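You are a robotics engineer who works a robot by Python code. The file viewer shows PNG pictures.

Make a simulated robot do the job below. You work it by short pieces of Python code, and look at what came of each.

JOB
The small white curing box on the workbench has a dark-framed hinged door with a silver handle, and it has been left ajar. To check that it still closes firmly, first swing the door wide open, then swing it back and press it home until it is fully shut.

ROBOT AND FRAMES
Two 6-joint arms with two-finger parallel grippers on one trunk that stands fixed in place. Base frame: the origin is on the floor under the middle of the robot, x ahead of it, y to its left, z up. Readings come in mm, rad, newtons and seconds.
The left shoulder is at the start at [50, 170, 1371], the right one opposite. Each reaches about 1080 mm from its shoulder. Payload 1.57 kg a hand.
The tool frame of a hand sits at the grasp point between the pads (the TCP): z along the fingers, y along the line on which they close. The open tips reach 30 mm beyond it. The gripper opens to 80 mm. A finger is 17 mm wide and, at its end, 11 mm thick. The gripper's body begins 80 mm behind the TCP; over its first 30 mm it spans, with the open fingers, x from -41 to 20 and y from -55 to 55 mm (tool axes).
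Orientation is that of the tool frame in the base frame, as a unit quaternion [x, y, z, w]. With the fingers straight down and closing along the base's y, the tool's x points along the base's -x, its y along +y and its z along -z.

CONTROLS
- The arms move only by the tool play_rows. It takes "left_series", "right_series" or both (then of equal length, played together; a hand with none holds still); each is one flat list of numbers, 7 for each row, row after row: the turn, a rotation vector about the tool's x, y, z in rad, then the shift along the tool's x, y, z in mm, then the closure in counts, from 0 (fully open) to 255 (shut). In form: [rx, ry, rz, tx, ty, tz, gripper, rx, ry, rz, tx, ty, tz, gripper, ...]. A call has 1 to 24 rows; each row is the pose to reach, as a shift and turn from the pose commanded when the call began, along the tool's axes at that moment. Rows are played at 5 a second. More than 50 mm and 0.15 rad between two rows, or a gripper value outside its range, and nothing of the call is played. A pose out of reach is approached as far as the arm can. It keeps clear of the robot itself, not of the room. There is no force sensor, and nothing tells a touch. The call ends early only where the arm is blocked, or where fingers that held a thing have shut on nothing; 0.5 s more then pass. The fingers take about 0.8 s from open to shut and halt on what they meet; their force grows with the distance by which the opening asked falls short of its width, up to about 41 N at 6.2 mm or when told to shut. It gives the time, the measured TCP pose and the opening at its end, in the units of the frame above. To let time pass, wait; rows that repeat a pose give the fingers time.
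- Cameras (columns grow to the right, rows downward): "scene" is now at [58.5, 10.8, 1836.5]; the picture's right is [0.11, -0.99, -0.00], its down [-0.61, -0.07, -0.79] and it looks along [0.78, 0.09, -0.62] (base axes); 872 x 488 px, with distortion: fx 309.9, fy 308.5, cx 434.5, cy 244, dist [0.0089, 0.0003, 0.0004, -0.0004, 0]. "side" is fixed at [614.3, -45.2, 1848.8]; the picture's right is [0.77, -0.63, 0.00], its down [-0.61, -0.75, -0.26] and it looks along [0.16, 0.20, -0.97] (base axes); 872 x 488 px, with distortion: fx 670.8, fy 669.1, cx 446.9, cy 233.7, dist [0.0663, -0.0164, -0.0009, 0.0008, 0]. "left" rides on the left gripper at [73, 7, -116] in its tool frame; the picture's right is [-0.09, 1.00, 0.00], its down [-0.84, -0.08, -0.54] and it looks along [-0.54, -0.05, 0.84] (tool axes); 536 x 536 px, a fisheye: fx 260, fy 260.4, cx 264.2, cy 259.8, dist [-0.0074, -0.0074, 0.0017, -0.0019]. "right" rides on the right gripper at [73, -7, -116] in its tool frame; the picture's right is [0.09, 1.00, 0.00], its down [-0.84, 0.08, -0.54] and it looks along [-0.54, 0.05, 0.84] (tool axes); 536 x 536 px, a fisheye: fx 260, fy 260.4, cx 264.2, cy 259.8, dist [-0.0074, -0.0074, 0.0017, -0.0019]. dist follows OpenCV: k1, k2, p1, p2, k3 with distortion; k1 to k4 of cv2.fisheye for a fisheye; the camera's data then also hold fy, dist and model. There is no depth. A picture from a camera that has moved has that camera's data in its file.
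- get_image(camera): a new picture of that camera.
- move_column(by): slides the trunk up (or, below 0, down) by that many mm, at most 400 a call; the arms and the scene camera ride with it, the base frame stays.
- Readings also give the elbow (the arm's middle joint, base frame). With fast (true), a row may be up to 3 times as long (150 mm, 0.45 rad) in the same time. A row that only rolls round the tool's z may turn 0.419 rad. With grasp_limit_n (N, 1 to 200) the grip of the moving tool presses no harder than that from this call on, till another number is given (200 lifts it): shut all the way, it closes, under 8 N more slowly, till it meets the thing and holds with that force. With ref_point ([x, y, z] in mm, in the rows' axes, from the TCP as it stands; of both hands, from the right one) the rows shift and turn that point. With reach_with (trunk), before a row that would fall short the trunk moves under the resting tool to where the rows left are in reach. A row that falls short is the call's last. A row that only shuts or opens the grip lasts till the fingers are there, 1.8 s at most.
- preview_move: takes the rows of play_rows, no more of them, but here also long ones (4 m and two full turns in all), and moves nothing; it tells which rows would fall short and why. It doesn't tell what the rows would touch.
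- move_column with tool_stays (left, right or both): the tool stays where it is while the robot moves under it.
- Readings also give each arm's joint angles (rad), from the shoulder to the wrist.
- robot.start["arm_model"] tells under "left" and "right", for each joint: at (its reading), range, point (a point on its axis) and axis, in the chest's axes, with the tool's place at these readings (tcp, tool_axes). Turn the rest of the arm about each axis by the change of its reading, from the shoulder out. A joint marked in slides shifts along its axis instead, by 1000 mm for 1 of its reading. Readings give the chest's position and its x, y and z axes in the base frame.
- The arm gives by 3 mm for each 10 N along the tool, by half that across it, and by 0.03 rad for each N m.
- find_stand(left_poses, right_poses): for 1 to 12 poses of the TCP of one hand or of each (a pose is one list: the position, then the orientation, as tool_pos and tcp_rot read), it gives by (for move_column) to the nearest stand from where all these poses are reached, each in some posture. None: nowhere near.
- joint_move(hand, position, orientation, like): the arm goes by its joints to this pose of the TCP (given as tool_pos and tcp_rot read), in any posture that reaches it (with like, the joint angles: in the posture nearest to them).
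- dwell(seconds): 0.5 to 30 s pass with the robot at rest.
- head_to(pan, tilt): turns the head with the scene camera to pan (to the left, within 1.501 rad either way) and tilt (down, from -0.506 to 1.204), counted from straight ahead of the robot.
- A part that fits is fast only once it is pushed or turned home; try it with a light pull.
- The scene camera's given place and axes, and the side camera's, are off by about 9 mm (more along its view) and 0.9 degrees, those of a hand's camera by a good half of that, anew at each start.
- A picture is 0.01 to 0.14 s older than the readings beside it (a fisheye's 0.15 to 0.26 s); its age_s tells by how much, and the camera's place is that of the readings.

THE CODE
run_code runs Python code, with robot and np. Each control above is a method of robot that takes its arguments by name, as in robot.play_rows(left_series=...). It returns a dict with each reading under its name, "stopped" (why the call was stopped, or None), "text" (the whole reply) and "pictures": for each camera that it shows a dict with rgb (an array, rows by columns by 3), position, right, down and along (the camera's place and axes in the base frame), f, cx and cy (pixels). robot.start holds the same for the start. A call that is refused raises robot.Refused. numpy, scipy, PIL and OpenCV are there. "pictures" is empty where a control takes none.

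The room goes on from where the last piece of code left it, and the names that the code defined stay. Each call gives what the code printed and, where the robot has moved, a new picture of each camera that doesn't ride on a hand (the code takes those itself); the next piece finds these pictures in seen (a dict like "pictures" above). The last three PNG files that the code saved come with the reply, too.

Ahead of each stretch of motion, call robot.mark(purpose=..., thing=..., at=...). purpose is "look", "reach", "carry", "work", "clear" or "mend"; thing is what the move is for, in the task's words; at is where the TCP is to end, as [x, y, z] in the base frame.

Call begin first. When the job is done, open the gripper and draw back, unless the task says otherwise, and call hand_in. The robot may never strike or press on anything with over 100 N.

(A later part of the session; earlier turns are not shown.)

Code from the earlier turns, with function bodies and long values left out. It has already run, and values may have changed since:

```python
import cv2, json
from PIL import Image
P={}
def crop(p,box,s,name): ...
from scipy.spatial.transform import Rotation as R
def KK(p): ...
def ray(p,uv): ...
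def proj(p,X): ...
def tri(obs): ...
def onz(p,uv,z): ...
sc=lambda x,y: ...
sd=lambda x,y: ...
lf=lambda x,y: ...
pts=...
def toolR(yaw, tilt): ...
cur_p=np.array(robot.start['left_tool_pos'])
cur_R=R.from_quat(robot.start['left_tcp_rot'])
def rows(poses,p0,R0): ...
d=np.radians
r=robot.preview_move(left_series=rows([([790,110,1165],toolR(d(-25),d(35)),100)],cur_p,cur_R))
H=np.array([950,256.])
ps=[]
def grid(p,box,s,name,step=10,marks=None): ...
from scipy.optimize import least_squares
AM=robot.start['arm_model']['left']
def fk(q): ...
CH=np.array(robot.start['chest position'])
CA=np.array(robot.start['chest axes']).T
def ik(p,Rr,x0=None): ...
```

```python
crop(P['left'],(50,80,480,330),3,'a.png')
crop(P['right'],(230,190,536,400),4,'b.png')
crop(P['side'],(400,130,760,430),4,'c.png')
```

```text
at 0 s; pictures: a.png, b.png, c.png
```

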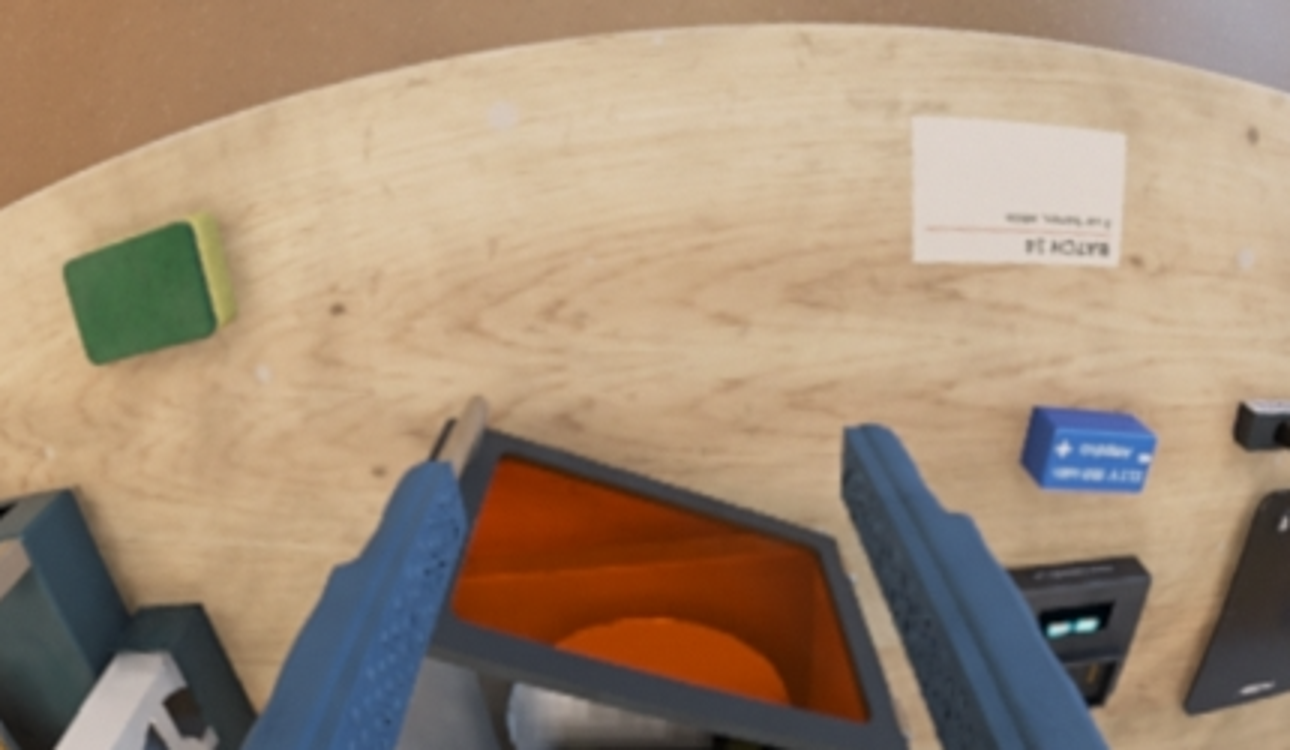

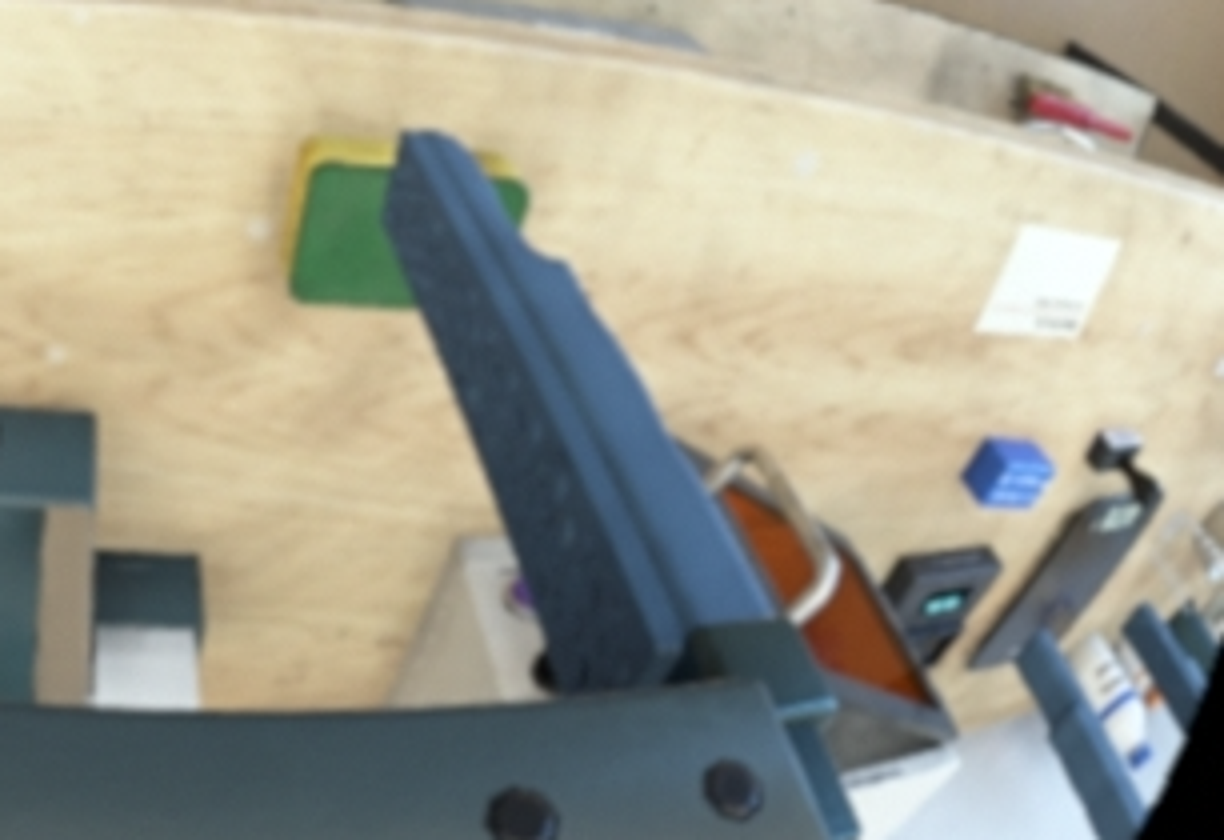

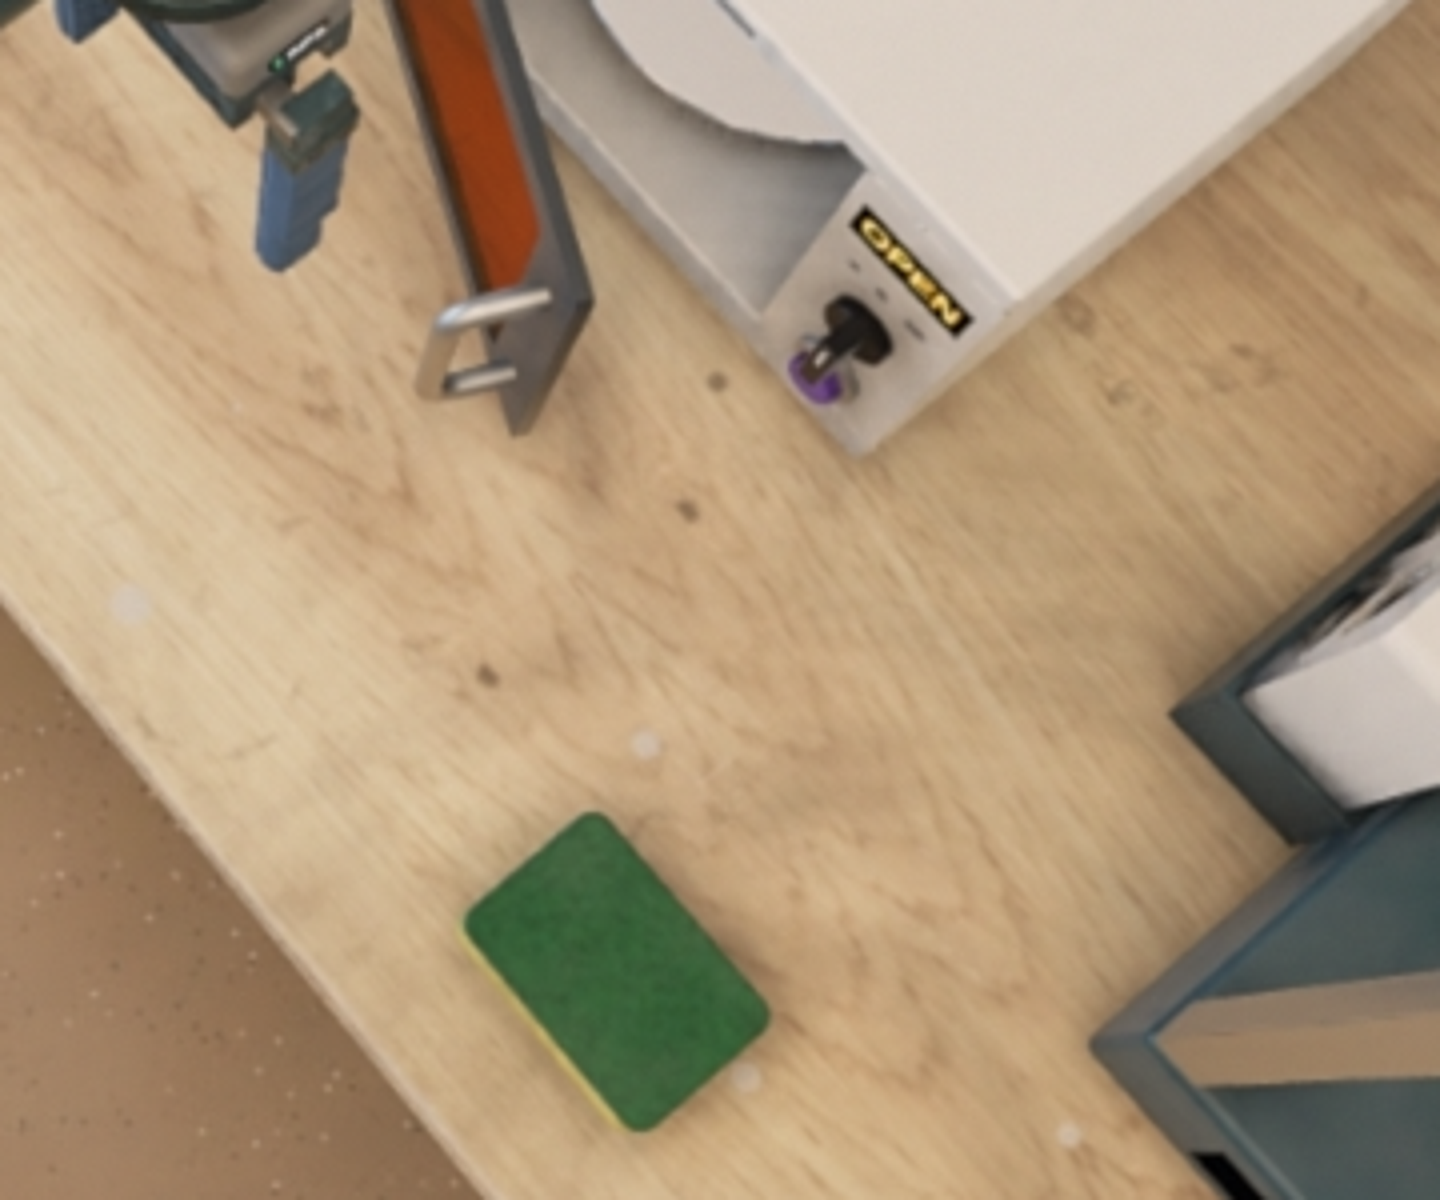

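```python
def mk(c,x0,y0,s): return lambda x,y:(c,(x0+(x+.5)/s-.5,y0+(y+.5)/s-.5))
sc6=mk('scene',340,190,6);sc3=mk('scene',200,130,3)
sd4=mk('side',440,0,4);sd2=mk('side',0,0,2);sd9=mk('side',450,140,9);sdb=mk('side',400,130,4)
l2=mk('left',0,0,2);l6=mk('left',170,195,6);l3=mk('left',50,80,3)
r2=mk('right',0,0,2);r7=mk('right',330,270,7);r4=mk('right',230,190,4)
TAB={'spot':[sc6(541,897),sdb(130,605),l3(501,117),r4(805,163)],
'knotA':[sc6(727,800),sdb(487,676),l3(337,309)],
'knotB':[sc6(735,680),sdb(687,511),l3(379,471)],
'knotC':[sc6(696,628),sdb(717,381)],
'spot2':[sc6(817,775),sdb(646,745),l3(264,374)],
'spot3':[sdb(746,1078),r4(258,229)],
'spot4':[sdb(1069,1135),r4(56,353),l3(49,454)],
'spot5':[sd2(606,100),l3(1246,258)],
'spot6':[sd2(529,157),l3(1252,134),r4(1186,237)],
'card1':[l3(912,117),r4(1025,224),sd2(718,355)],
'card2':[l3(1127,134),r4(1121,241)],
'card3':[l3(1117,266),r4(1077,338)],
'card4':[l3(914,262),r4(975,331)],
}
FREE={'boxFR':[sc6(802,396),sd4(856,815)],
'boxBR':[sc6(814,176),sd2(1604,168)],
'boxFL':[sd4(256,180),l6(1112,906),r7(978,772)],
'prn':[sdb(1150,1040),r4(96,504),l3(25,497)][:2],
'fanbase':[sdb(1170,714),r4(198,553),l3(202,604),sc3(913,489)],
'prnbase':[sdb(1090,1045),r4(95,413),l3(72,489)],
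'winTH':[sd4(240,283),l6(1018,756),r7(938,680),sc6(420,427)],
'winTF':[sd9(765,432),l6(183,540),sc6(607,505)],
'winBF':[sd9(662,680),l6(285,213),sc6(586,657)],
'doorBH':[sd4(203,445),l6(950,388),r7(778,378)],
'doorBF':[sd9(706,892),l6(178,148),sc6(641,686)],
'doorTF':[sd9(850,596),sc6(650,506)],
'doorTH':[l6(1101,826),r7(975,728)],
'hTop':[sc6(600,572),sd9(560,630),r7(752,432)],
'hBot':[sc6(597,660),sd9(520,785),l6(234,120),r7(615,238)],
'hRoot':[sc6(625,540),sd9(785,572)],
'hRootB':[sc6(621,643),sd9(703,745)],
'disp':[sc6(170,456),l3(1072,627),r7(950,497)],
}
def adj(p,e):
    q=dict(p);M=np.array([p['right'],p['down'],p['along']]).T
    U,_,V=np.linalg.svd(M);M=U@V
    M2=M@R.from_rotvec(e[:3]).as_matrix()
    q['right'],q['down'],q['along']=M2.T;q['position']=p['position']+M@e[3:];return q
cams=['scene','side','left','right']
def BA(TAB,FREE,verbose=True):
    names=list(TAB)+list(FREE);O={**TAB,**FREE}
    X0=np.array([tri([(P[c],u) for c,u in O[n]])[0] for n in names])
    extra=sorted({c for n in names for c,u in O[n]}-set(cams))
    def getC(x):
        C={c:adj(P[c],x[6*i:6*i+6]) for i,c in enumerate(cams)}
        for j,c in enumerate(extra):
            i=cams.index(c.split('_')[0]);C[c]=adj(P[c],x[6*i:6*i+6]+x[25+6*j:31+6*j])
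        return C
    n0=25+6*len(extra)
    def f(x):
        C=getC(x);X=x[n0:].reshape(-1,3);res=[]
        for n,Xi in zip(names,X):
            for c,u in O[n]: res+=list((proj(C[c],Xi)[0]-u)/0.5)
            if n in TAB: res.append((Xi[2]-x[24])/0.5)
        for i in range(4):
            k=1 if i<2 else .55
            res+=list(x[6*i:6*i+3]/(0.009*k))+list(x[6*i+3:6*i+6]/(np.array([4.5,4.5,7])*k))
        for j in range(len(extra)): res+=list(x[25+6*j:28+6*j]/.002)+list(x[28+6*j:31+6*j]/.7)
        return np.array(res)
    x0=np.r_[np.zeros(24),880,np.zeros(6*len(extra)),X0.ravel()]
    s=least_squares(f,x0,loss='soft_l1',x_scale='jac')
    C=getC(s.x);X=dict(zip(names,s.x[n0:].reshape(-1,3)))
    if verbose:
        print(s.x[:24].reshape(4,6),s.x[24]);print(extra,s.x[25:n0].reshape(-1,6))
        for n in names: print(n,X[n],[round(float(np.linalg.norm(proj(C[c],X[n])[0]-u)),1) for c,u in O[n]])
    return dict(zip(cams,s.x[:24].reshape(4,6))),C,X
E,C,X=BA(TAB,FREE)
```

```text
[[ 0.003 -0.011 -0.017 -1.001  1.59   4.729]
 [-0.002  0.003 -0.002  1.24  -1.037 -9.153]
 [ 0.003 -0.     0.003  0.1   -2.889  1.343]
 [-0.001  0.003  0.011 -0.468  1.751 -1.911]] 876.3938566511089
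[] []
spot [719.287 109.697 876.411] [0.4, 0.2, 0.6, 0.2]
knotA [804.336   6.018 876.431] [0.2, 0.1, 0.1]
knotB [903.155   6.365 876.407] [0.3, 0.1, 0.2]
knotC [946.069  36.891 876.425] [0.4, 0.1]
spot2 [832.979 -49.508 876.327] [0.2, 0.1, 0.3]
spot3 [ 781.406 -159.664  876.403] [0.0, 0.0]
spot4 [ 855.86  -244.398  876.37 ] [0.1, 0.2, 0.1]
spot5 [796.094 538.922 876.405] [0.1, 0.2]
spot6 [717.921 535.916 876.316] [0.2, 0.2, 0.5]
card1 [732.852 308.414 876.426] [0.2, 0.4, 0.4]
card2 [731.718 436.953 876.324] [0.1, 0.4]
card3 [808.435 435.745 876.448] [0.1, 0.4]
card4 [808.84  308.898 876.426] [0.0, 0.1]
boxFR [ 965.144  -17.133 1079.276] [0.5, 0.1]
boxBR [1211.075  -18.431 1084.191] [0.1, 0.0]
boxFL [ 963.455  260.885 1080.314] [0.1, 0.1, 0.0]
prn [ 878.657 -223.706  951.589] [0.3, 0.5]
fanbase [ 988.57  -161.089  875.52 ] [0.3, 0.3, 0.0, 0.8]
prnbase [ 880.384 -224.637  887.55 ] [0.2, 0.3, 0.3]
winTH [ 948.815  246.619 1049.925] [0.5, 0.3, 0.3, 6.7]
winTF [ 877.162   94.428 1051.494] [0.7, 0.4, 0.4]
winBF [876.595  94.283 924.45 ] [0.4, 0.5, 2.9]
doorBH [955.734 259.65  902.334] [1.7, 1.6, 0.2]
doorBF [863.403  65.416 907.903] [0.3, 0.3, 0.3]
doorTF [ 864.823   65.946 1066.931] [0.0, 0.1]
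doorTH [ 955.514  260.966 1066.29 ] [0.2, 0.5]
hTop [ 841.457   93.997 1027.483] [0.8, 0.2, 0.8]
hBot [842.163  91.978 948.293] [0.8, 0.1, 0.5, 1.0]
hRoot [ 871.834   79.958 1029.565] [0.3, 0.1]
hRootB [871.5    80.547 937.437] [0.2, 0.1]
disp [1043.229  435.043  902.708] [0.5, 0.2, 0.2]
at 0 s; pictures: none, as the robot has not moved
```

```python
for dz in [-3,-10,-30,-60]:
    print(dz,robot.preview_move(left_series=rows([(cur_p+[0,0,dz],cur_R,0)],cur_p,cur_R))['text'])
BAR=np.array([841.7,93.]);A0=d(25.2);TILT=d(35)
nrm=lambda a:np.array([np.cos(a),-np.sin(a)])  # into the door
pre=BAR-55*nrm(A0)
W0=cur_p-220*cur_R.apply([0,0,1])
R1=toolR(-A0,TILT)
W1=np.r_[pre-220*R1.apply([0,0,1])[:2],W0[2]]
from scipy.spatial.transform import Slerp
sl=Slerp([0,1],R.concatenate([cur_R,R1]))
sm=lambda t:t*t*(3-2*t)
N=9;path=[]
for i in range(1,N+1):
    s=sm(i/N);Ri=sl(s);path.append((W0+(W1-W0)*s+220*Ri.apply([0,0,1]),Ri,round(115*s)))
for p in path: print(p[0],p[2])
print(robot.preview_move(left_series=rows(path,cur_p,cur_R))['text'])
# table edge and right hand
for uv in [(341/2,0),(700/2,428/2),(1140/2,975/2)]: print(onz(C['side'],uv,876.4))
```

```text
-3 every row is in reach
-10 left hand would fall short: row 1 (row 1: the arm can't take that pose from this posture; short by 10.0 mm and 0.0 rad; no clear posture reaches the last pose from here; with reach_with the robot looks for a place from which the rows are in reach)
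-30 left hand would fall short: row 1 (row 1: the arm can't take that pose from this posture; short by 29.0 mm and 0.0 rad; no clear posture reaches the last pose from here; with reach_with the robot looks for a place from which the rows are in reach)
-60 left hand would fall short: row 1 (row 1: the arm can't take that pose from this posture; short by 59.0 mm and 0.0 rad; no clear posture reaches the last pose from here; with reach_with the robot looks for a place from which the rows are in reach)
[ 794.632  169.83  1150.442] 4
[ 795.965  166.642 1151.041] 15
[ 797.556  161.22  1153.154] 30
[ 798.714  153.627 1157.542] 48
[ 798.795  144.379 1164.299] 67
[ 797.522  134.519 1172.66 ] 85
[ 795.243  125.494 1181.096] 100
[ 792.95   118.929 1187.615] 111
[ 791.935  116.418 1190.186] 115
every row is in reach
[681.422 744.403 876.4  ]
[687.134 269.666 876.4  ]
[ 685.315 -231.629  876.4  ]
at 0 s; pictures: scene, side
```

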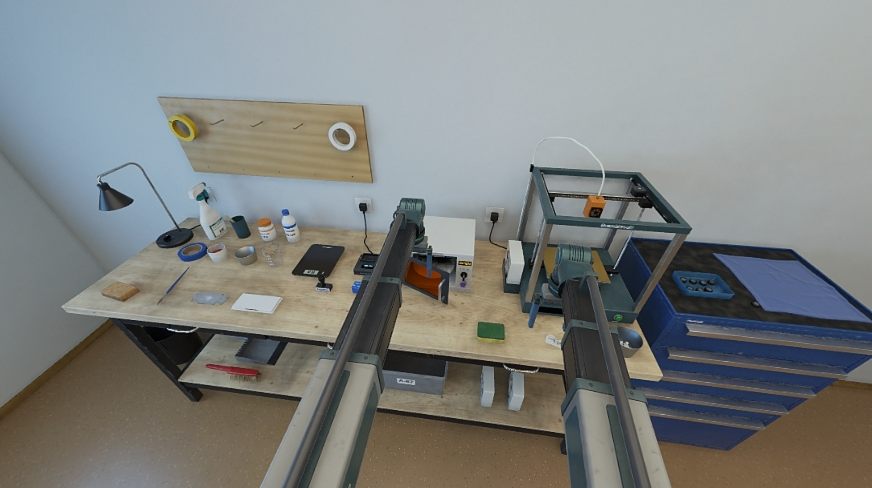

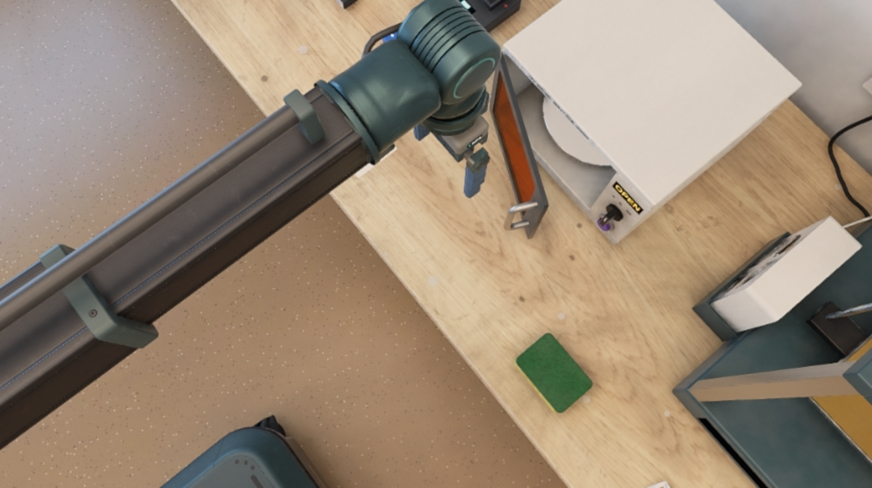

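```python
robot.mark(purpose='reach',thing='silver door handle',at=[841.7,93.0,993.0])
r=robot.play_rows(left_series=rows(path,cur_p,cur_R));print(r['text'])
ST={'left_1':r}
P['left_1']=robot.get_image(camera='left')['pictures']['left']
assert r['stopped'] is None and np.linalg.norm(np.array(r['left_tool_pos'])-path[-1][0])<6
r=robot.move_column(by=float(993-r['left_tool_pos'][2]));print(r['text'])
ST['left_2']=r
for c in cams: P[c+'_2']=robot.get_image(camera=c)['pictures'][c]
crop(P['left_1'],(0,0,536,536),2,'a.png')
crop(P['left_2'],(0,0,536,536),2,'b.png')
crop(P['right_2'],(0,0,536,536),2,'c.png')
```

```text
time: 2.5
left_tool_pos: [791.8, 116.7, 1189.5]
left_tcp_rot: [0.207, 0.931, -0.064, 0.295]
left_grip_width: 44.9
left_joint angles: [-0.002, 0.0, 0.094, 0.133, 0.288, -1.021, -0.522]
left_elbow: [577.9, 168.7, 1369.4]
right_tool_pos: [632.3, -228.8, 1150.4]
right_tcp_rot: [0.001, 1.0, 0.0, -0.001]
right_grip_width: 79.9
right_joint angles: [0.098, 0.0, 0.093, 0.093, 0.0, -1.571, -0.098]
right_elbow: [532.3, -218.9, 1369.5]
left joints allow a turn about the tool's z of: [2.443, -3.491]
trunk travel left (down, up): [-876.0, 94.0]
chest position: [2.5, -1.0, 1370.2]
chest axes: [[1.0, 0.0, -0.0014], [0.0, 1.0, 0.0001], [0.0014, -0.0001, 1.0]]
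head pan, tilt: [0.113, 0.667]
time: 5.2
left_tool_pos: [793.1, 116.3, 994.5]
left_tcp_rot: [0.207, 0.931, -0.064, 0.295]
left_grip_width: 44.9
left_joint angles: [-0.002, 0.0, 0.094, 0.133, 0.288, -1.019, -0.52]
left_elbow: [574.7, 170.3, 1174.7]
right_tool_pos: [634.0, -227.6, 953.1]
right_tcp_rot: [0.001, 1.0, 0.0, -0.001]
right_grip_width: 79.9
right_joint angles: [0.098, 0.0, 0.093, 0.093, 0.0, -1.571, -0.098]
right_elbow: [532.6, -217.3, 1173.9]
trunk travel left (down, up): [-680.0, 290.0]
chest position: [1.5, -2.3, 1174.0]
chest axes: [[1.0, 0.0, -0.0013], [0.0, 1.0, 0.0001], [0.0013, -0.0001, 1.0]]
head pan, tilt: [0.113, 0.667]
at 5 s; pictures: scene, side, a.png, b.png, c.png
```

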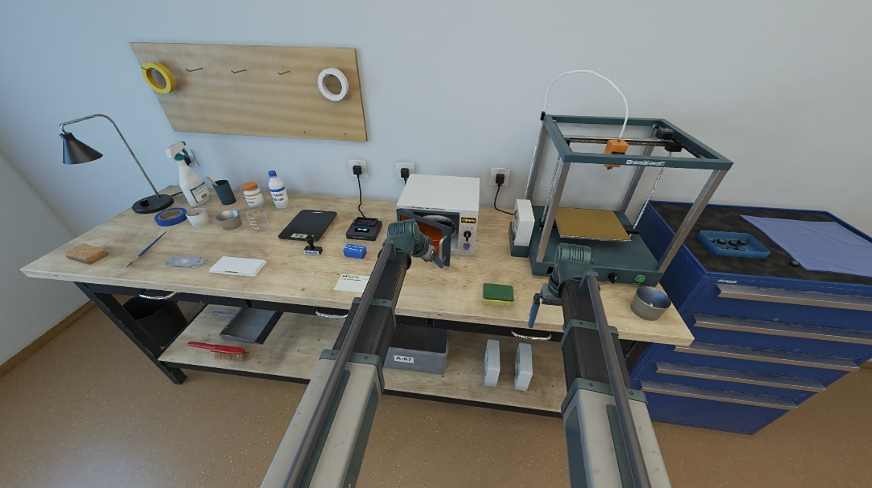

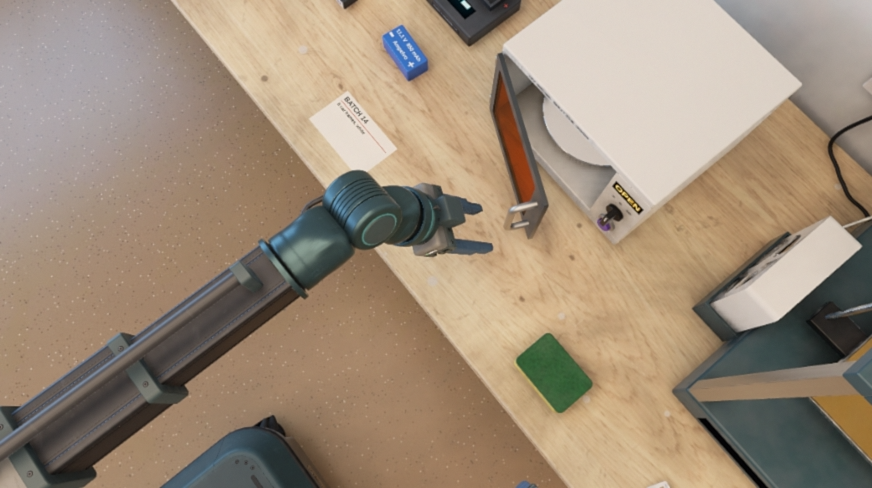

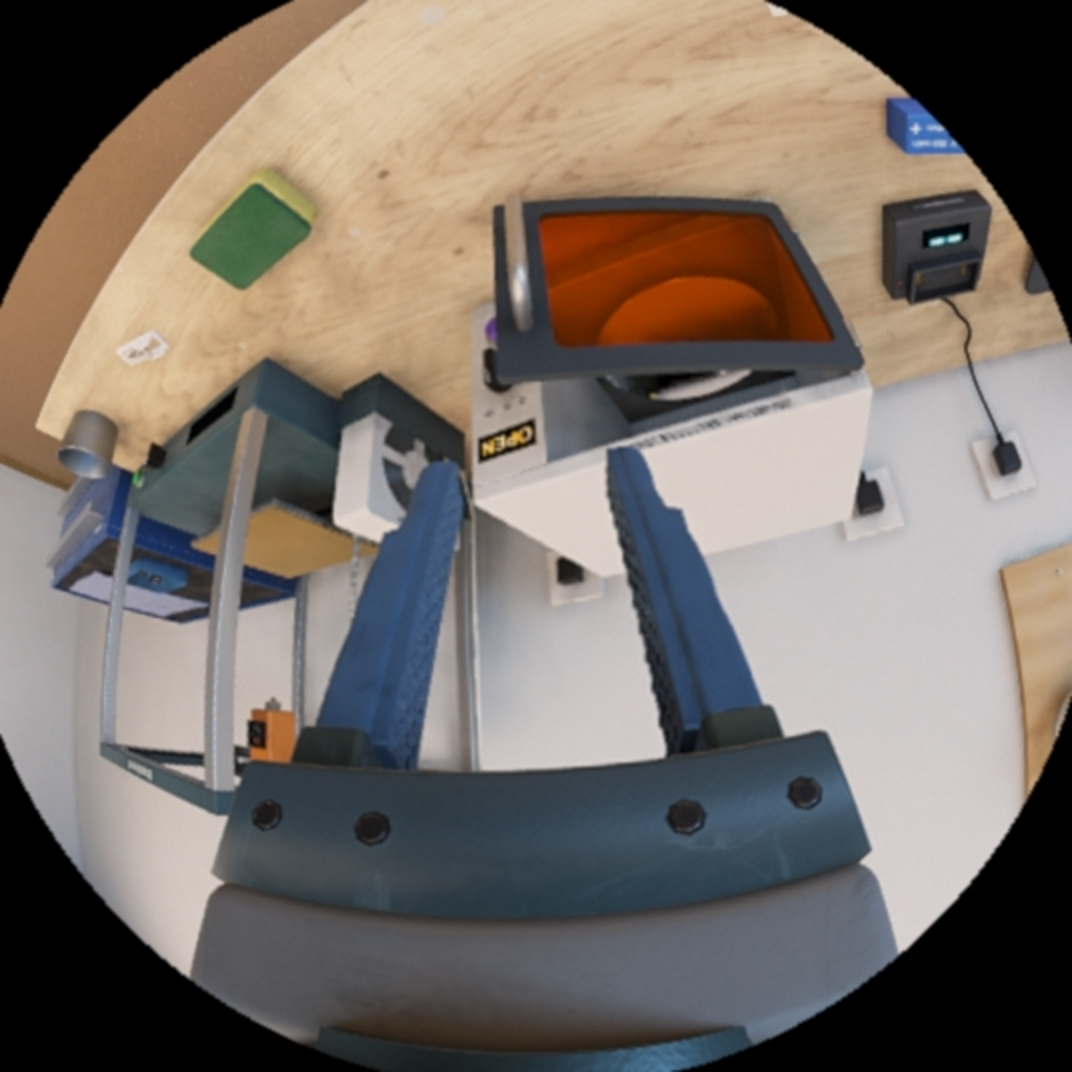

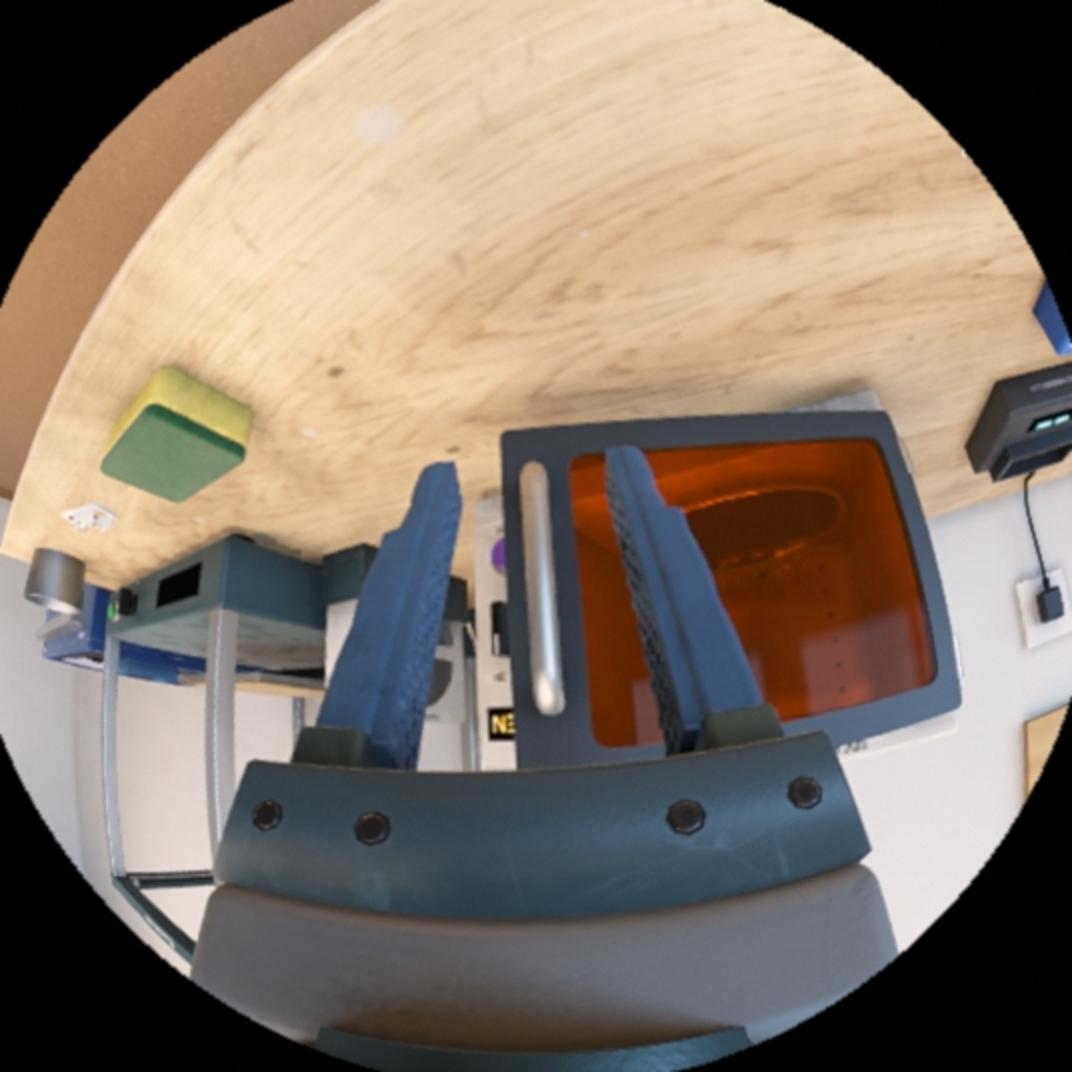

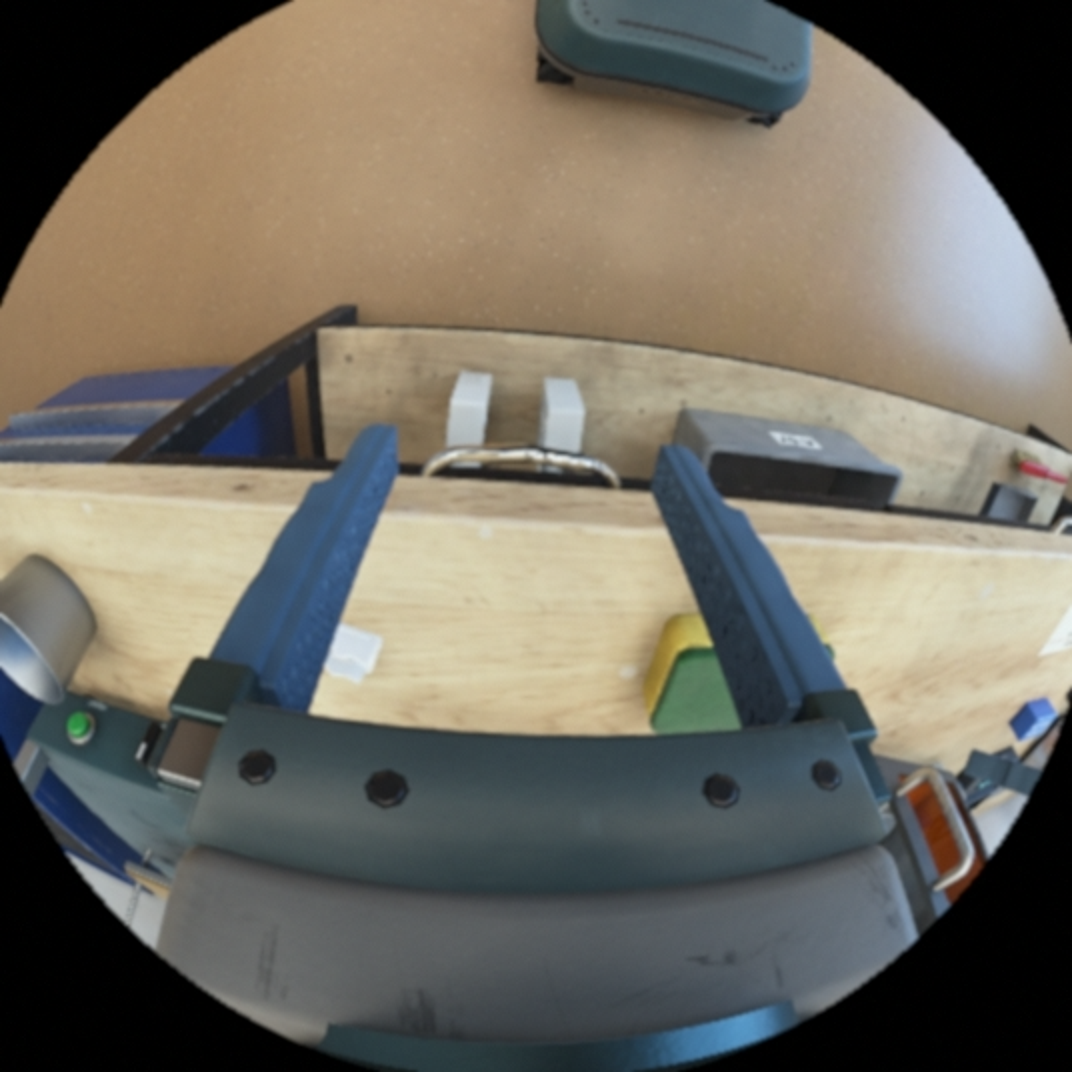

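```python
crop(P['side_2'],(460,20,570,130),10,'a.png')
crop(P['left_1'],(225,85,450,260),6,'b.png')
crop(P['left_2'],(225,180,500,400),5,'c.png')
```

```text
at 5 s; pictures: a.png, b.png, c.png
```

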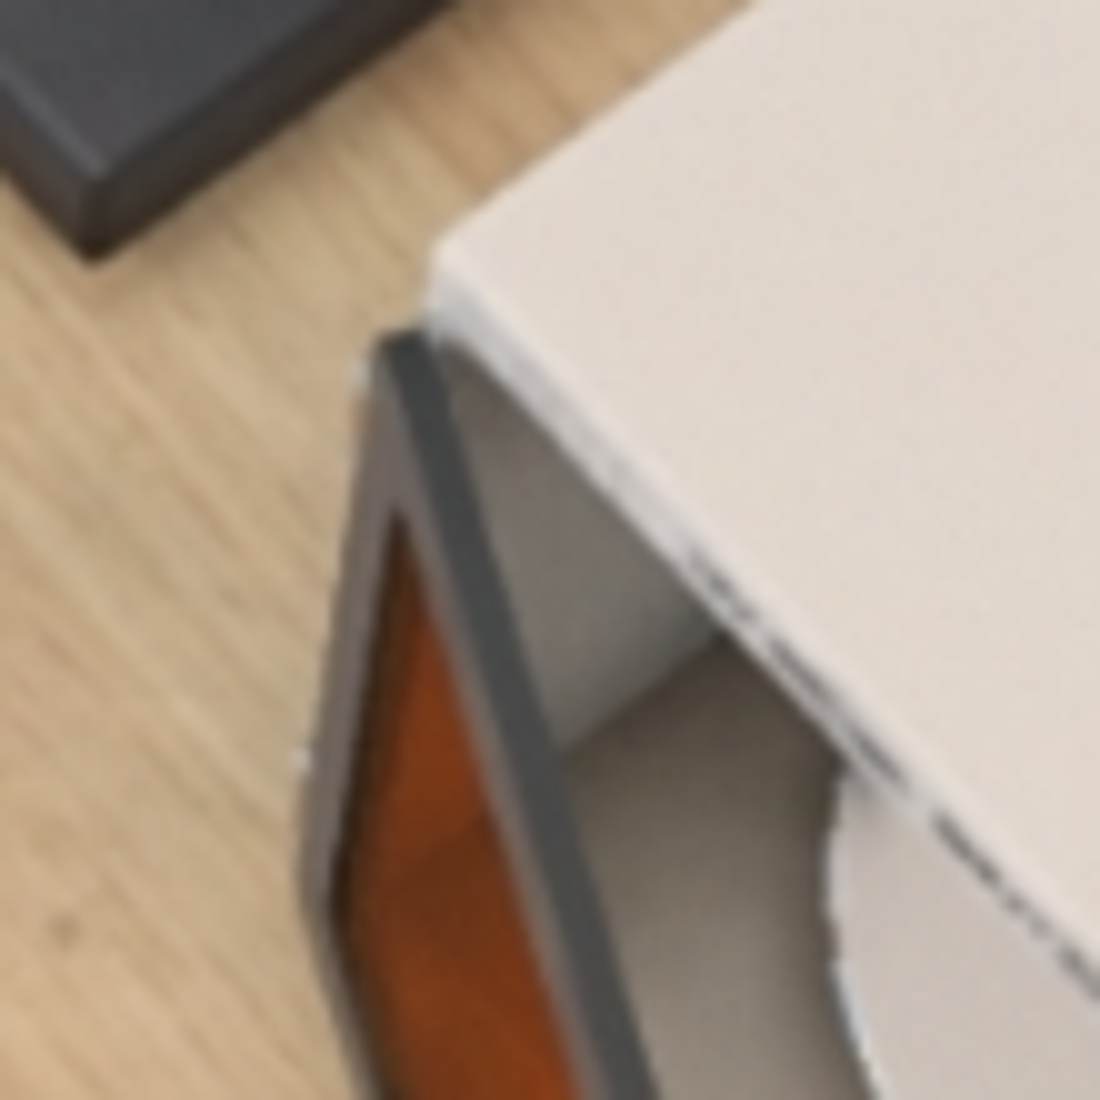

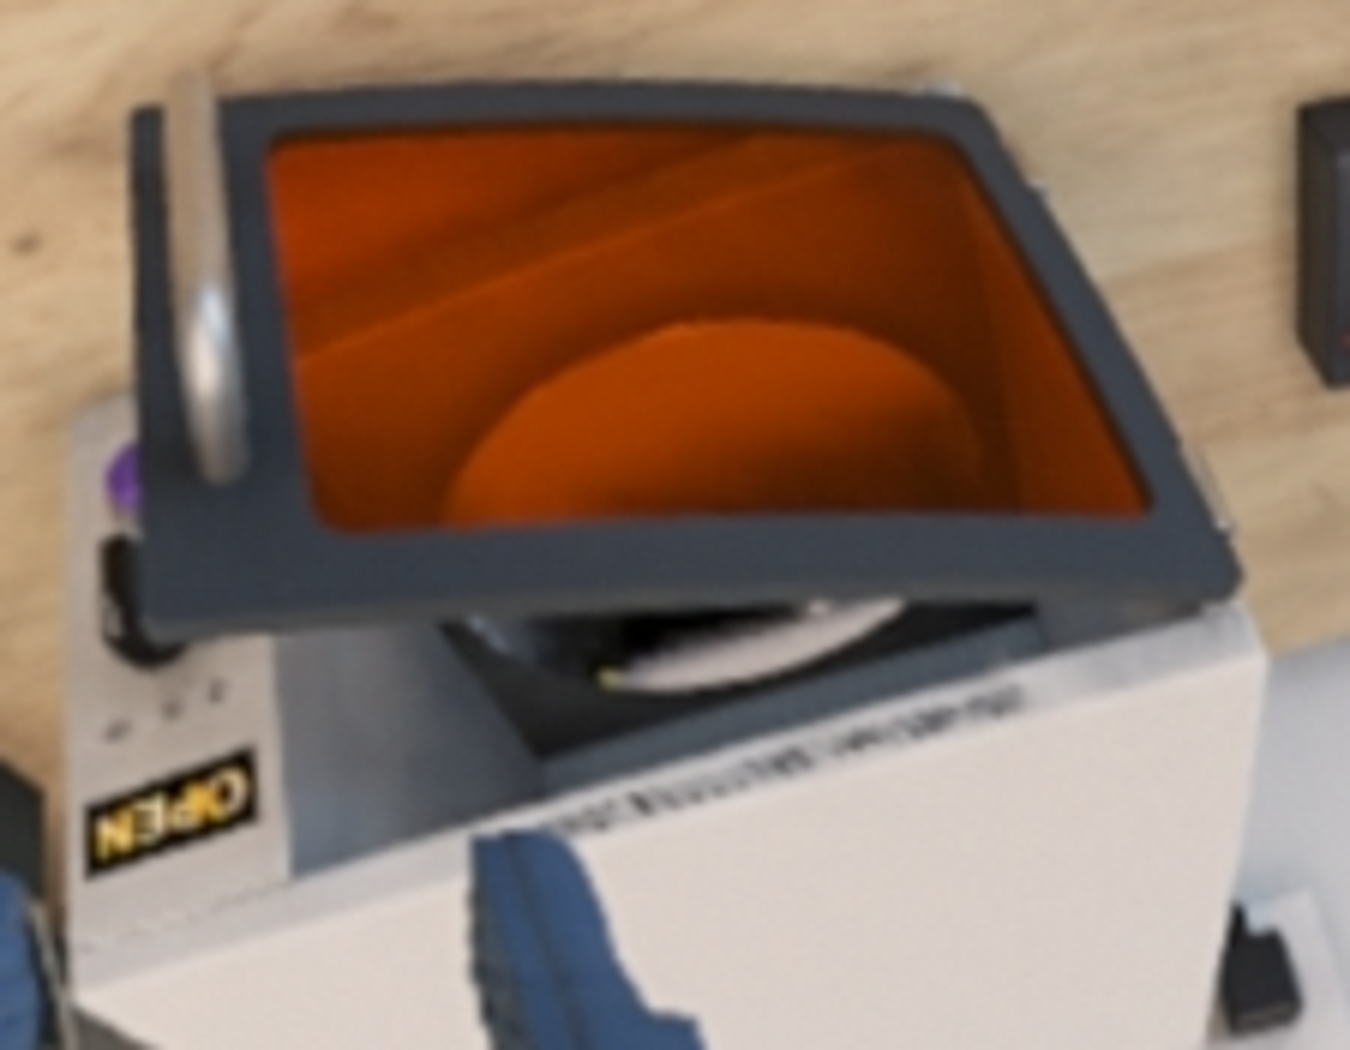

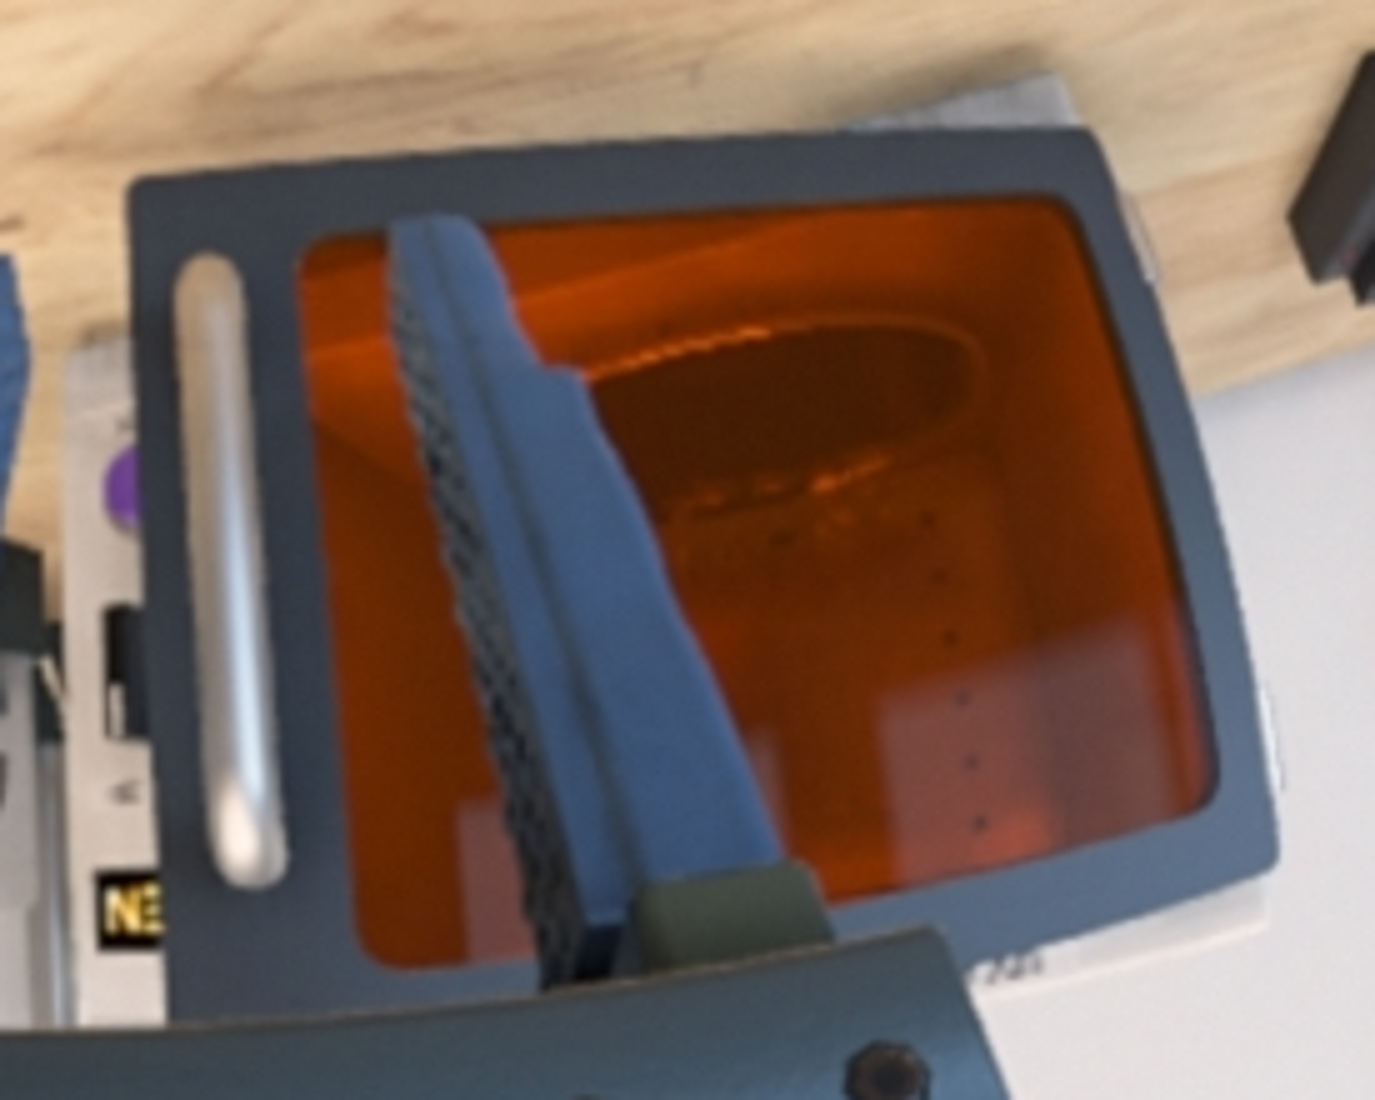

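```python
s10=mk('side',460,20,10);a6=mk('left_1',225,85,6);a2=mk('left_1',0,0,2);b5=mk('left_2',225,180,5);b2=mk('left_2',0,0,2)
T2={k:list(v) for k,v in TAB.items()};F2={k:list(v) for k,v in FREE.items()}
T2['spot']+=[a2(432,14),b2(378,123)]
T2['knotA']+=[a2(383,174),b2(336,371)]
T2['knotB']+=[a6(25,242),b2(453,450)]
T2['spot2']+=[a2(355,233),b2(310,433)]
T2['card2']+=[('side',(309.5,119))];T2['card3']+=[('side',(348,91))];T2['card4']+=[('side',(397,149))]
T2['dot']=[sd9(82,825),b2(584,233),l3(588,263)]
F2['boxFR']+=[a6(72,1000)]
F2['boxFL']+=[a6(1267,652),b5(1265,922)]
F2['winTH']=F2['winTH'][:3]+[a6(1156,518)]
F2['winBF']=F2['winBF'][:2]+[a6(265,135),b5(297,242)]
F2['winTF']+=[a6(316,531),b5(358,970)]
F2['doorBH']=F2['doorBH'][1:]+[a6(980,103),b5(1095,128)]
F2['doorBF']+=[a6(131,110),b5(127,180)]
F2['doorTF']+=[a6(143,625)]
F2['doorTH']+=[a6(1245,578),b5(1283,866),s10(378,340)]
F2['doorTHb']=[s10(422,326),a6(1225,603),l6(1085,846)]
F2['doorTFb']=[sd9(888,585),a6(152,645)]
F2['hTop']+=[a6(210,345),b5(250,845)]
F2['hBot']+=[a6(190,95),b5(209,290)]
F2['hRoot']+=[a6(222,460)]
F2['knuckT']=[s10(365,372),a6(1220,525),l6(1090,780),b5(1275,785)]
F2['knuckB']=[s10(305,757),a6(1035,187),l6(985,465),b5(1150,278)]
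F2['dispL']=[sdb(866,205),a6(256,820)]
F2['dispR']=[sdb(974,317),a6(86,878),b5(97,950)]
E,C,X=BA(T2,F2)
```

```text
[[ 0.002 -0.012 -0.018 -0.037  0.54   9.165]
 [-0.     0.001 -0.004  2.557  1.259 -7.164]
 [ 0.002  0.001  0.001 -0.619 -3.751 -1.007]
 [-0.003  0.004  0.01   0.827  1.616 -3.248]] 880.0122728925938
['left_1', 'left_2'] [[-0.     0.002 -0.001 -0.168  0.183 -0.347]
 [ 0.001  0.001 -0.002  0.474 -0.214  0.179]]
spot [717.7   109.801 879.902] [0.2, 0.3, 0.7, 0.2, 0.5, 0.0]
knotA [802.522   6.55  879.952] [0.2, 0.1, 0.2, 0.1, 0.2]
knotB [900.485   7.004 879.995] [0.2, 0.2, 0.1, 0.4, 0.1]
knotC [943.157  37.292 880.041] [0.3, 0.1]
spot2 [831.462 -48.624 880.053] [0.3, 0.5, 0.3, 0.3, 0.4]
spot3 [ 779.931 -158.326  880.027] [0.0, 0.1]
spot4 [ 854.143 -242.329  879.997] [0.1, 0.2, 0.2]
spot5 [793.107 536.623 880.024] [0.1, 0.1]
spot6 [715.335 533.439 879.936] [0.3, 0.2, 0.5]
card1 [730.67  307.1   880.046] [0.2, 0.5, 0.4]
card2 [729.57  433.211 880.013] [1.0, 0.3, 0.5]
card3 [805.694 433.57  880.093] [0.2, 0.5, 0.2]
card4 [806.017 307.414 880.074] [0.3, 0.3, 0.4]
dot [796.44  142.996 880.016] [0.5, 0.1, 0.8]
boxFR [ 960.853  -17.392 1083.631] [0.4, 0.7, 0.5]
boxBR [1207.495  -17.508 1085.289] [0.1, 0.0]
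boxFL [ 960.176  260.187 1082.548] [0.5, 0.5, 0.3, 1.0, 1.3]
prn [ 876.569 -221.814  955.076] [0.3, 0.6]
fanbase [ 985.764 -159.188  879.424] [0.2, 0.4, 0.1, 0.9]
prnbase [ 878.433 -222.626  891.244] [0.3, 0.4, 0.3]
winTH [ 945.116  246.007 1053.728] [0.3, 0.1, 0.5, 0.8]
winTF [ 874.229   93.927 1054.404] [0.6, 1.2, 0.3, 0.5, 0.3]
winBF [874.848  93.706 925.23 ] [0.8, 0.3, 0.2, 0.2]
doorBH [953.97  261.904 905.949] [0.1, 0.6, 0.1, 0.2]
doorBF [861.775  65.329 908.276] [0.4, 0.4, 0.5, 0.2, 0.3]
doorTF [ 861.944   65.299 1070.861] [0.1, 0.3, 0.1]
doorTH [ 950.671  260.33  1070.309] [0.3, 0.7, 0.4, 0.8, 0.6]
hTop [ 839.395   93.458 1034.277] [0.3, 1.0, 2.5, 1.2, 0.3]
hBot [840.692  92.11  949.424] [1.0, 0.3, 0.6, 1.0, 0.9, 0.3]
hRoot [ 869.096   79.351 1032.591] [0.4, 0.2, 0.2]
hRootB [869.098  80.423 940.474] [0.2, 0.1]
disp [1037.98   432.831  907.538] [0.4, 0.1, 0.2]
doorTHb [ 956.763  257.353 1070.251] [0.3, 0.9, 0.6]
doorTFb [ 867.269   63.461 1071.033] [0.3, 0.2]
knuckT [ 953.713  262.451 1054.526] [0.8, 0.6, 0.3, 0.1]
knuckB [952.639 262.311 944.873] [0.8, 0.5, 0.4, 0.7]
dispL [ 959.641   35.55  1052.238] [0.2, 0.2]
dispR [ 960.208  -12.811 1052.232] [0.4, 0.3, 0.1]
at 5 s; pictures: none, as the robot has not moved
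```

```python
H=np.array([954.,260.]);BAR=np.array([840.,92.8]);A0=d(24.6)
cmd_p=path[-1][0]+[0,0,-196.3];cmd_R=path[-1][1];Z=cmd_p[2]
def go(poses,**kw):
    global cmd_p,cmd_R
    s=rows(poses,cmd_p,cmd_R)
    t=robot.preview_move(left_series=s)['text']
    assert 'every row is in reach' in t,t
    r=robot.play_rows(left_series=s,**kw)
    cmd_p,cmd_R=np.array(poses[-1][0],float),poses[-1][1]
    print('stopped',r['stopped']);print('\n'.join(l for l in r['text'].split('\n') if not l.startswith(('right','chest','head'))))
    print('cmd',cmd_p,'err',np.array(r['left_tool_pos'])-cmd_p,(R.from_quat(r['left_tcp_rot'])*cmd_R.inv()).as_rotvec())
    return r
def snap(k):
    for c in cams:
        P[f'{c}_{k}']=robot.get_image(camera=c)['pictures'][c];C[f'{c}_{k}']=adj(P[f'{c}_{k}'],E[c])
G=np.r_[BAR-1.0*nrm(A0),Z]
p0=cmd_p.copy()
ps_=[(p0+(G-p0)*sm(i/5),toolR(-d(25.2-0.6*i/5),TILT),115+round(45*i/5)) for i in range(1,6)]
ps_.append((G,toolR(-A0,TILT),255))
robot.mark(purpose='reach',thing='silver door handle',at=[float(v) for v in G])
r=go(ps_,grasp_limit_n=14);ST['left_3']=r
snap(3)
crop(P['left_3'],(0,0,536,536),2,'a.png')
crop(P['side_3'],(400,0,720,290),4,'b.png')
```

```text
stopped None
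time: 9.0
left_tool_pos: [838.5, 94.1, 992.0]
left_tcp_rot: [0.206, 0.931, -0.064, 0.294]
left_grip_width: 9.8
left_joint angles: [-0.037, 0.0, 0.117, 0.155, 0.264, -1.012, -0.475]
left_elbow: [626.0, 148.8, 1176.6]
left joints allow a turn about the tool's z of: [2.443, -3.491]
trunk travel left (down, up): [-680.0, 290.0]
cmd [839.091  93.216 993.886] err [-0.591  0.884 -1.886] [ 0.002 -0.001 -0.006]
at 9 s; pictures: scene, side, a.png, b.png
```

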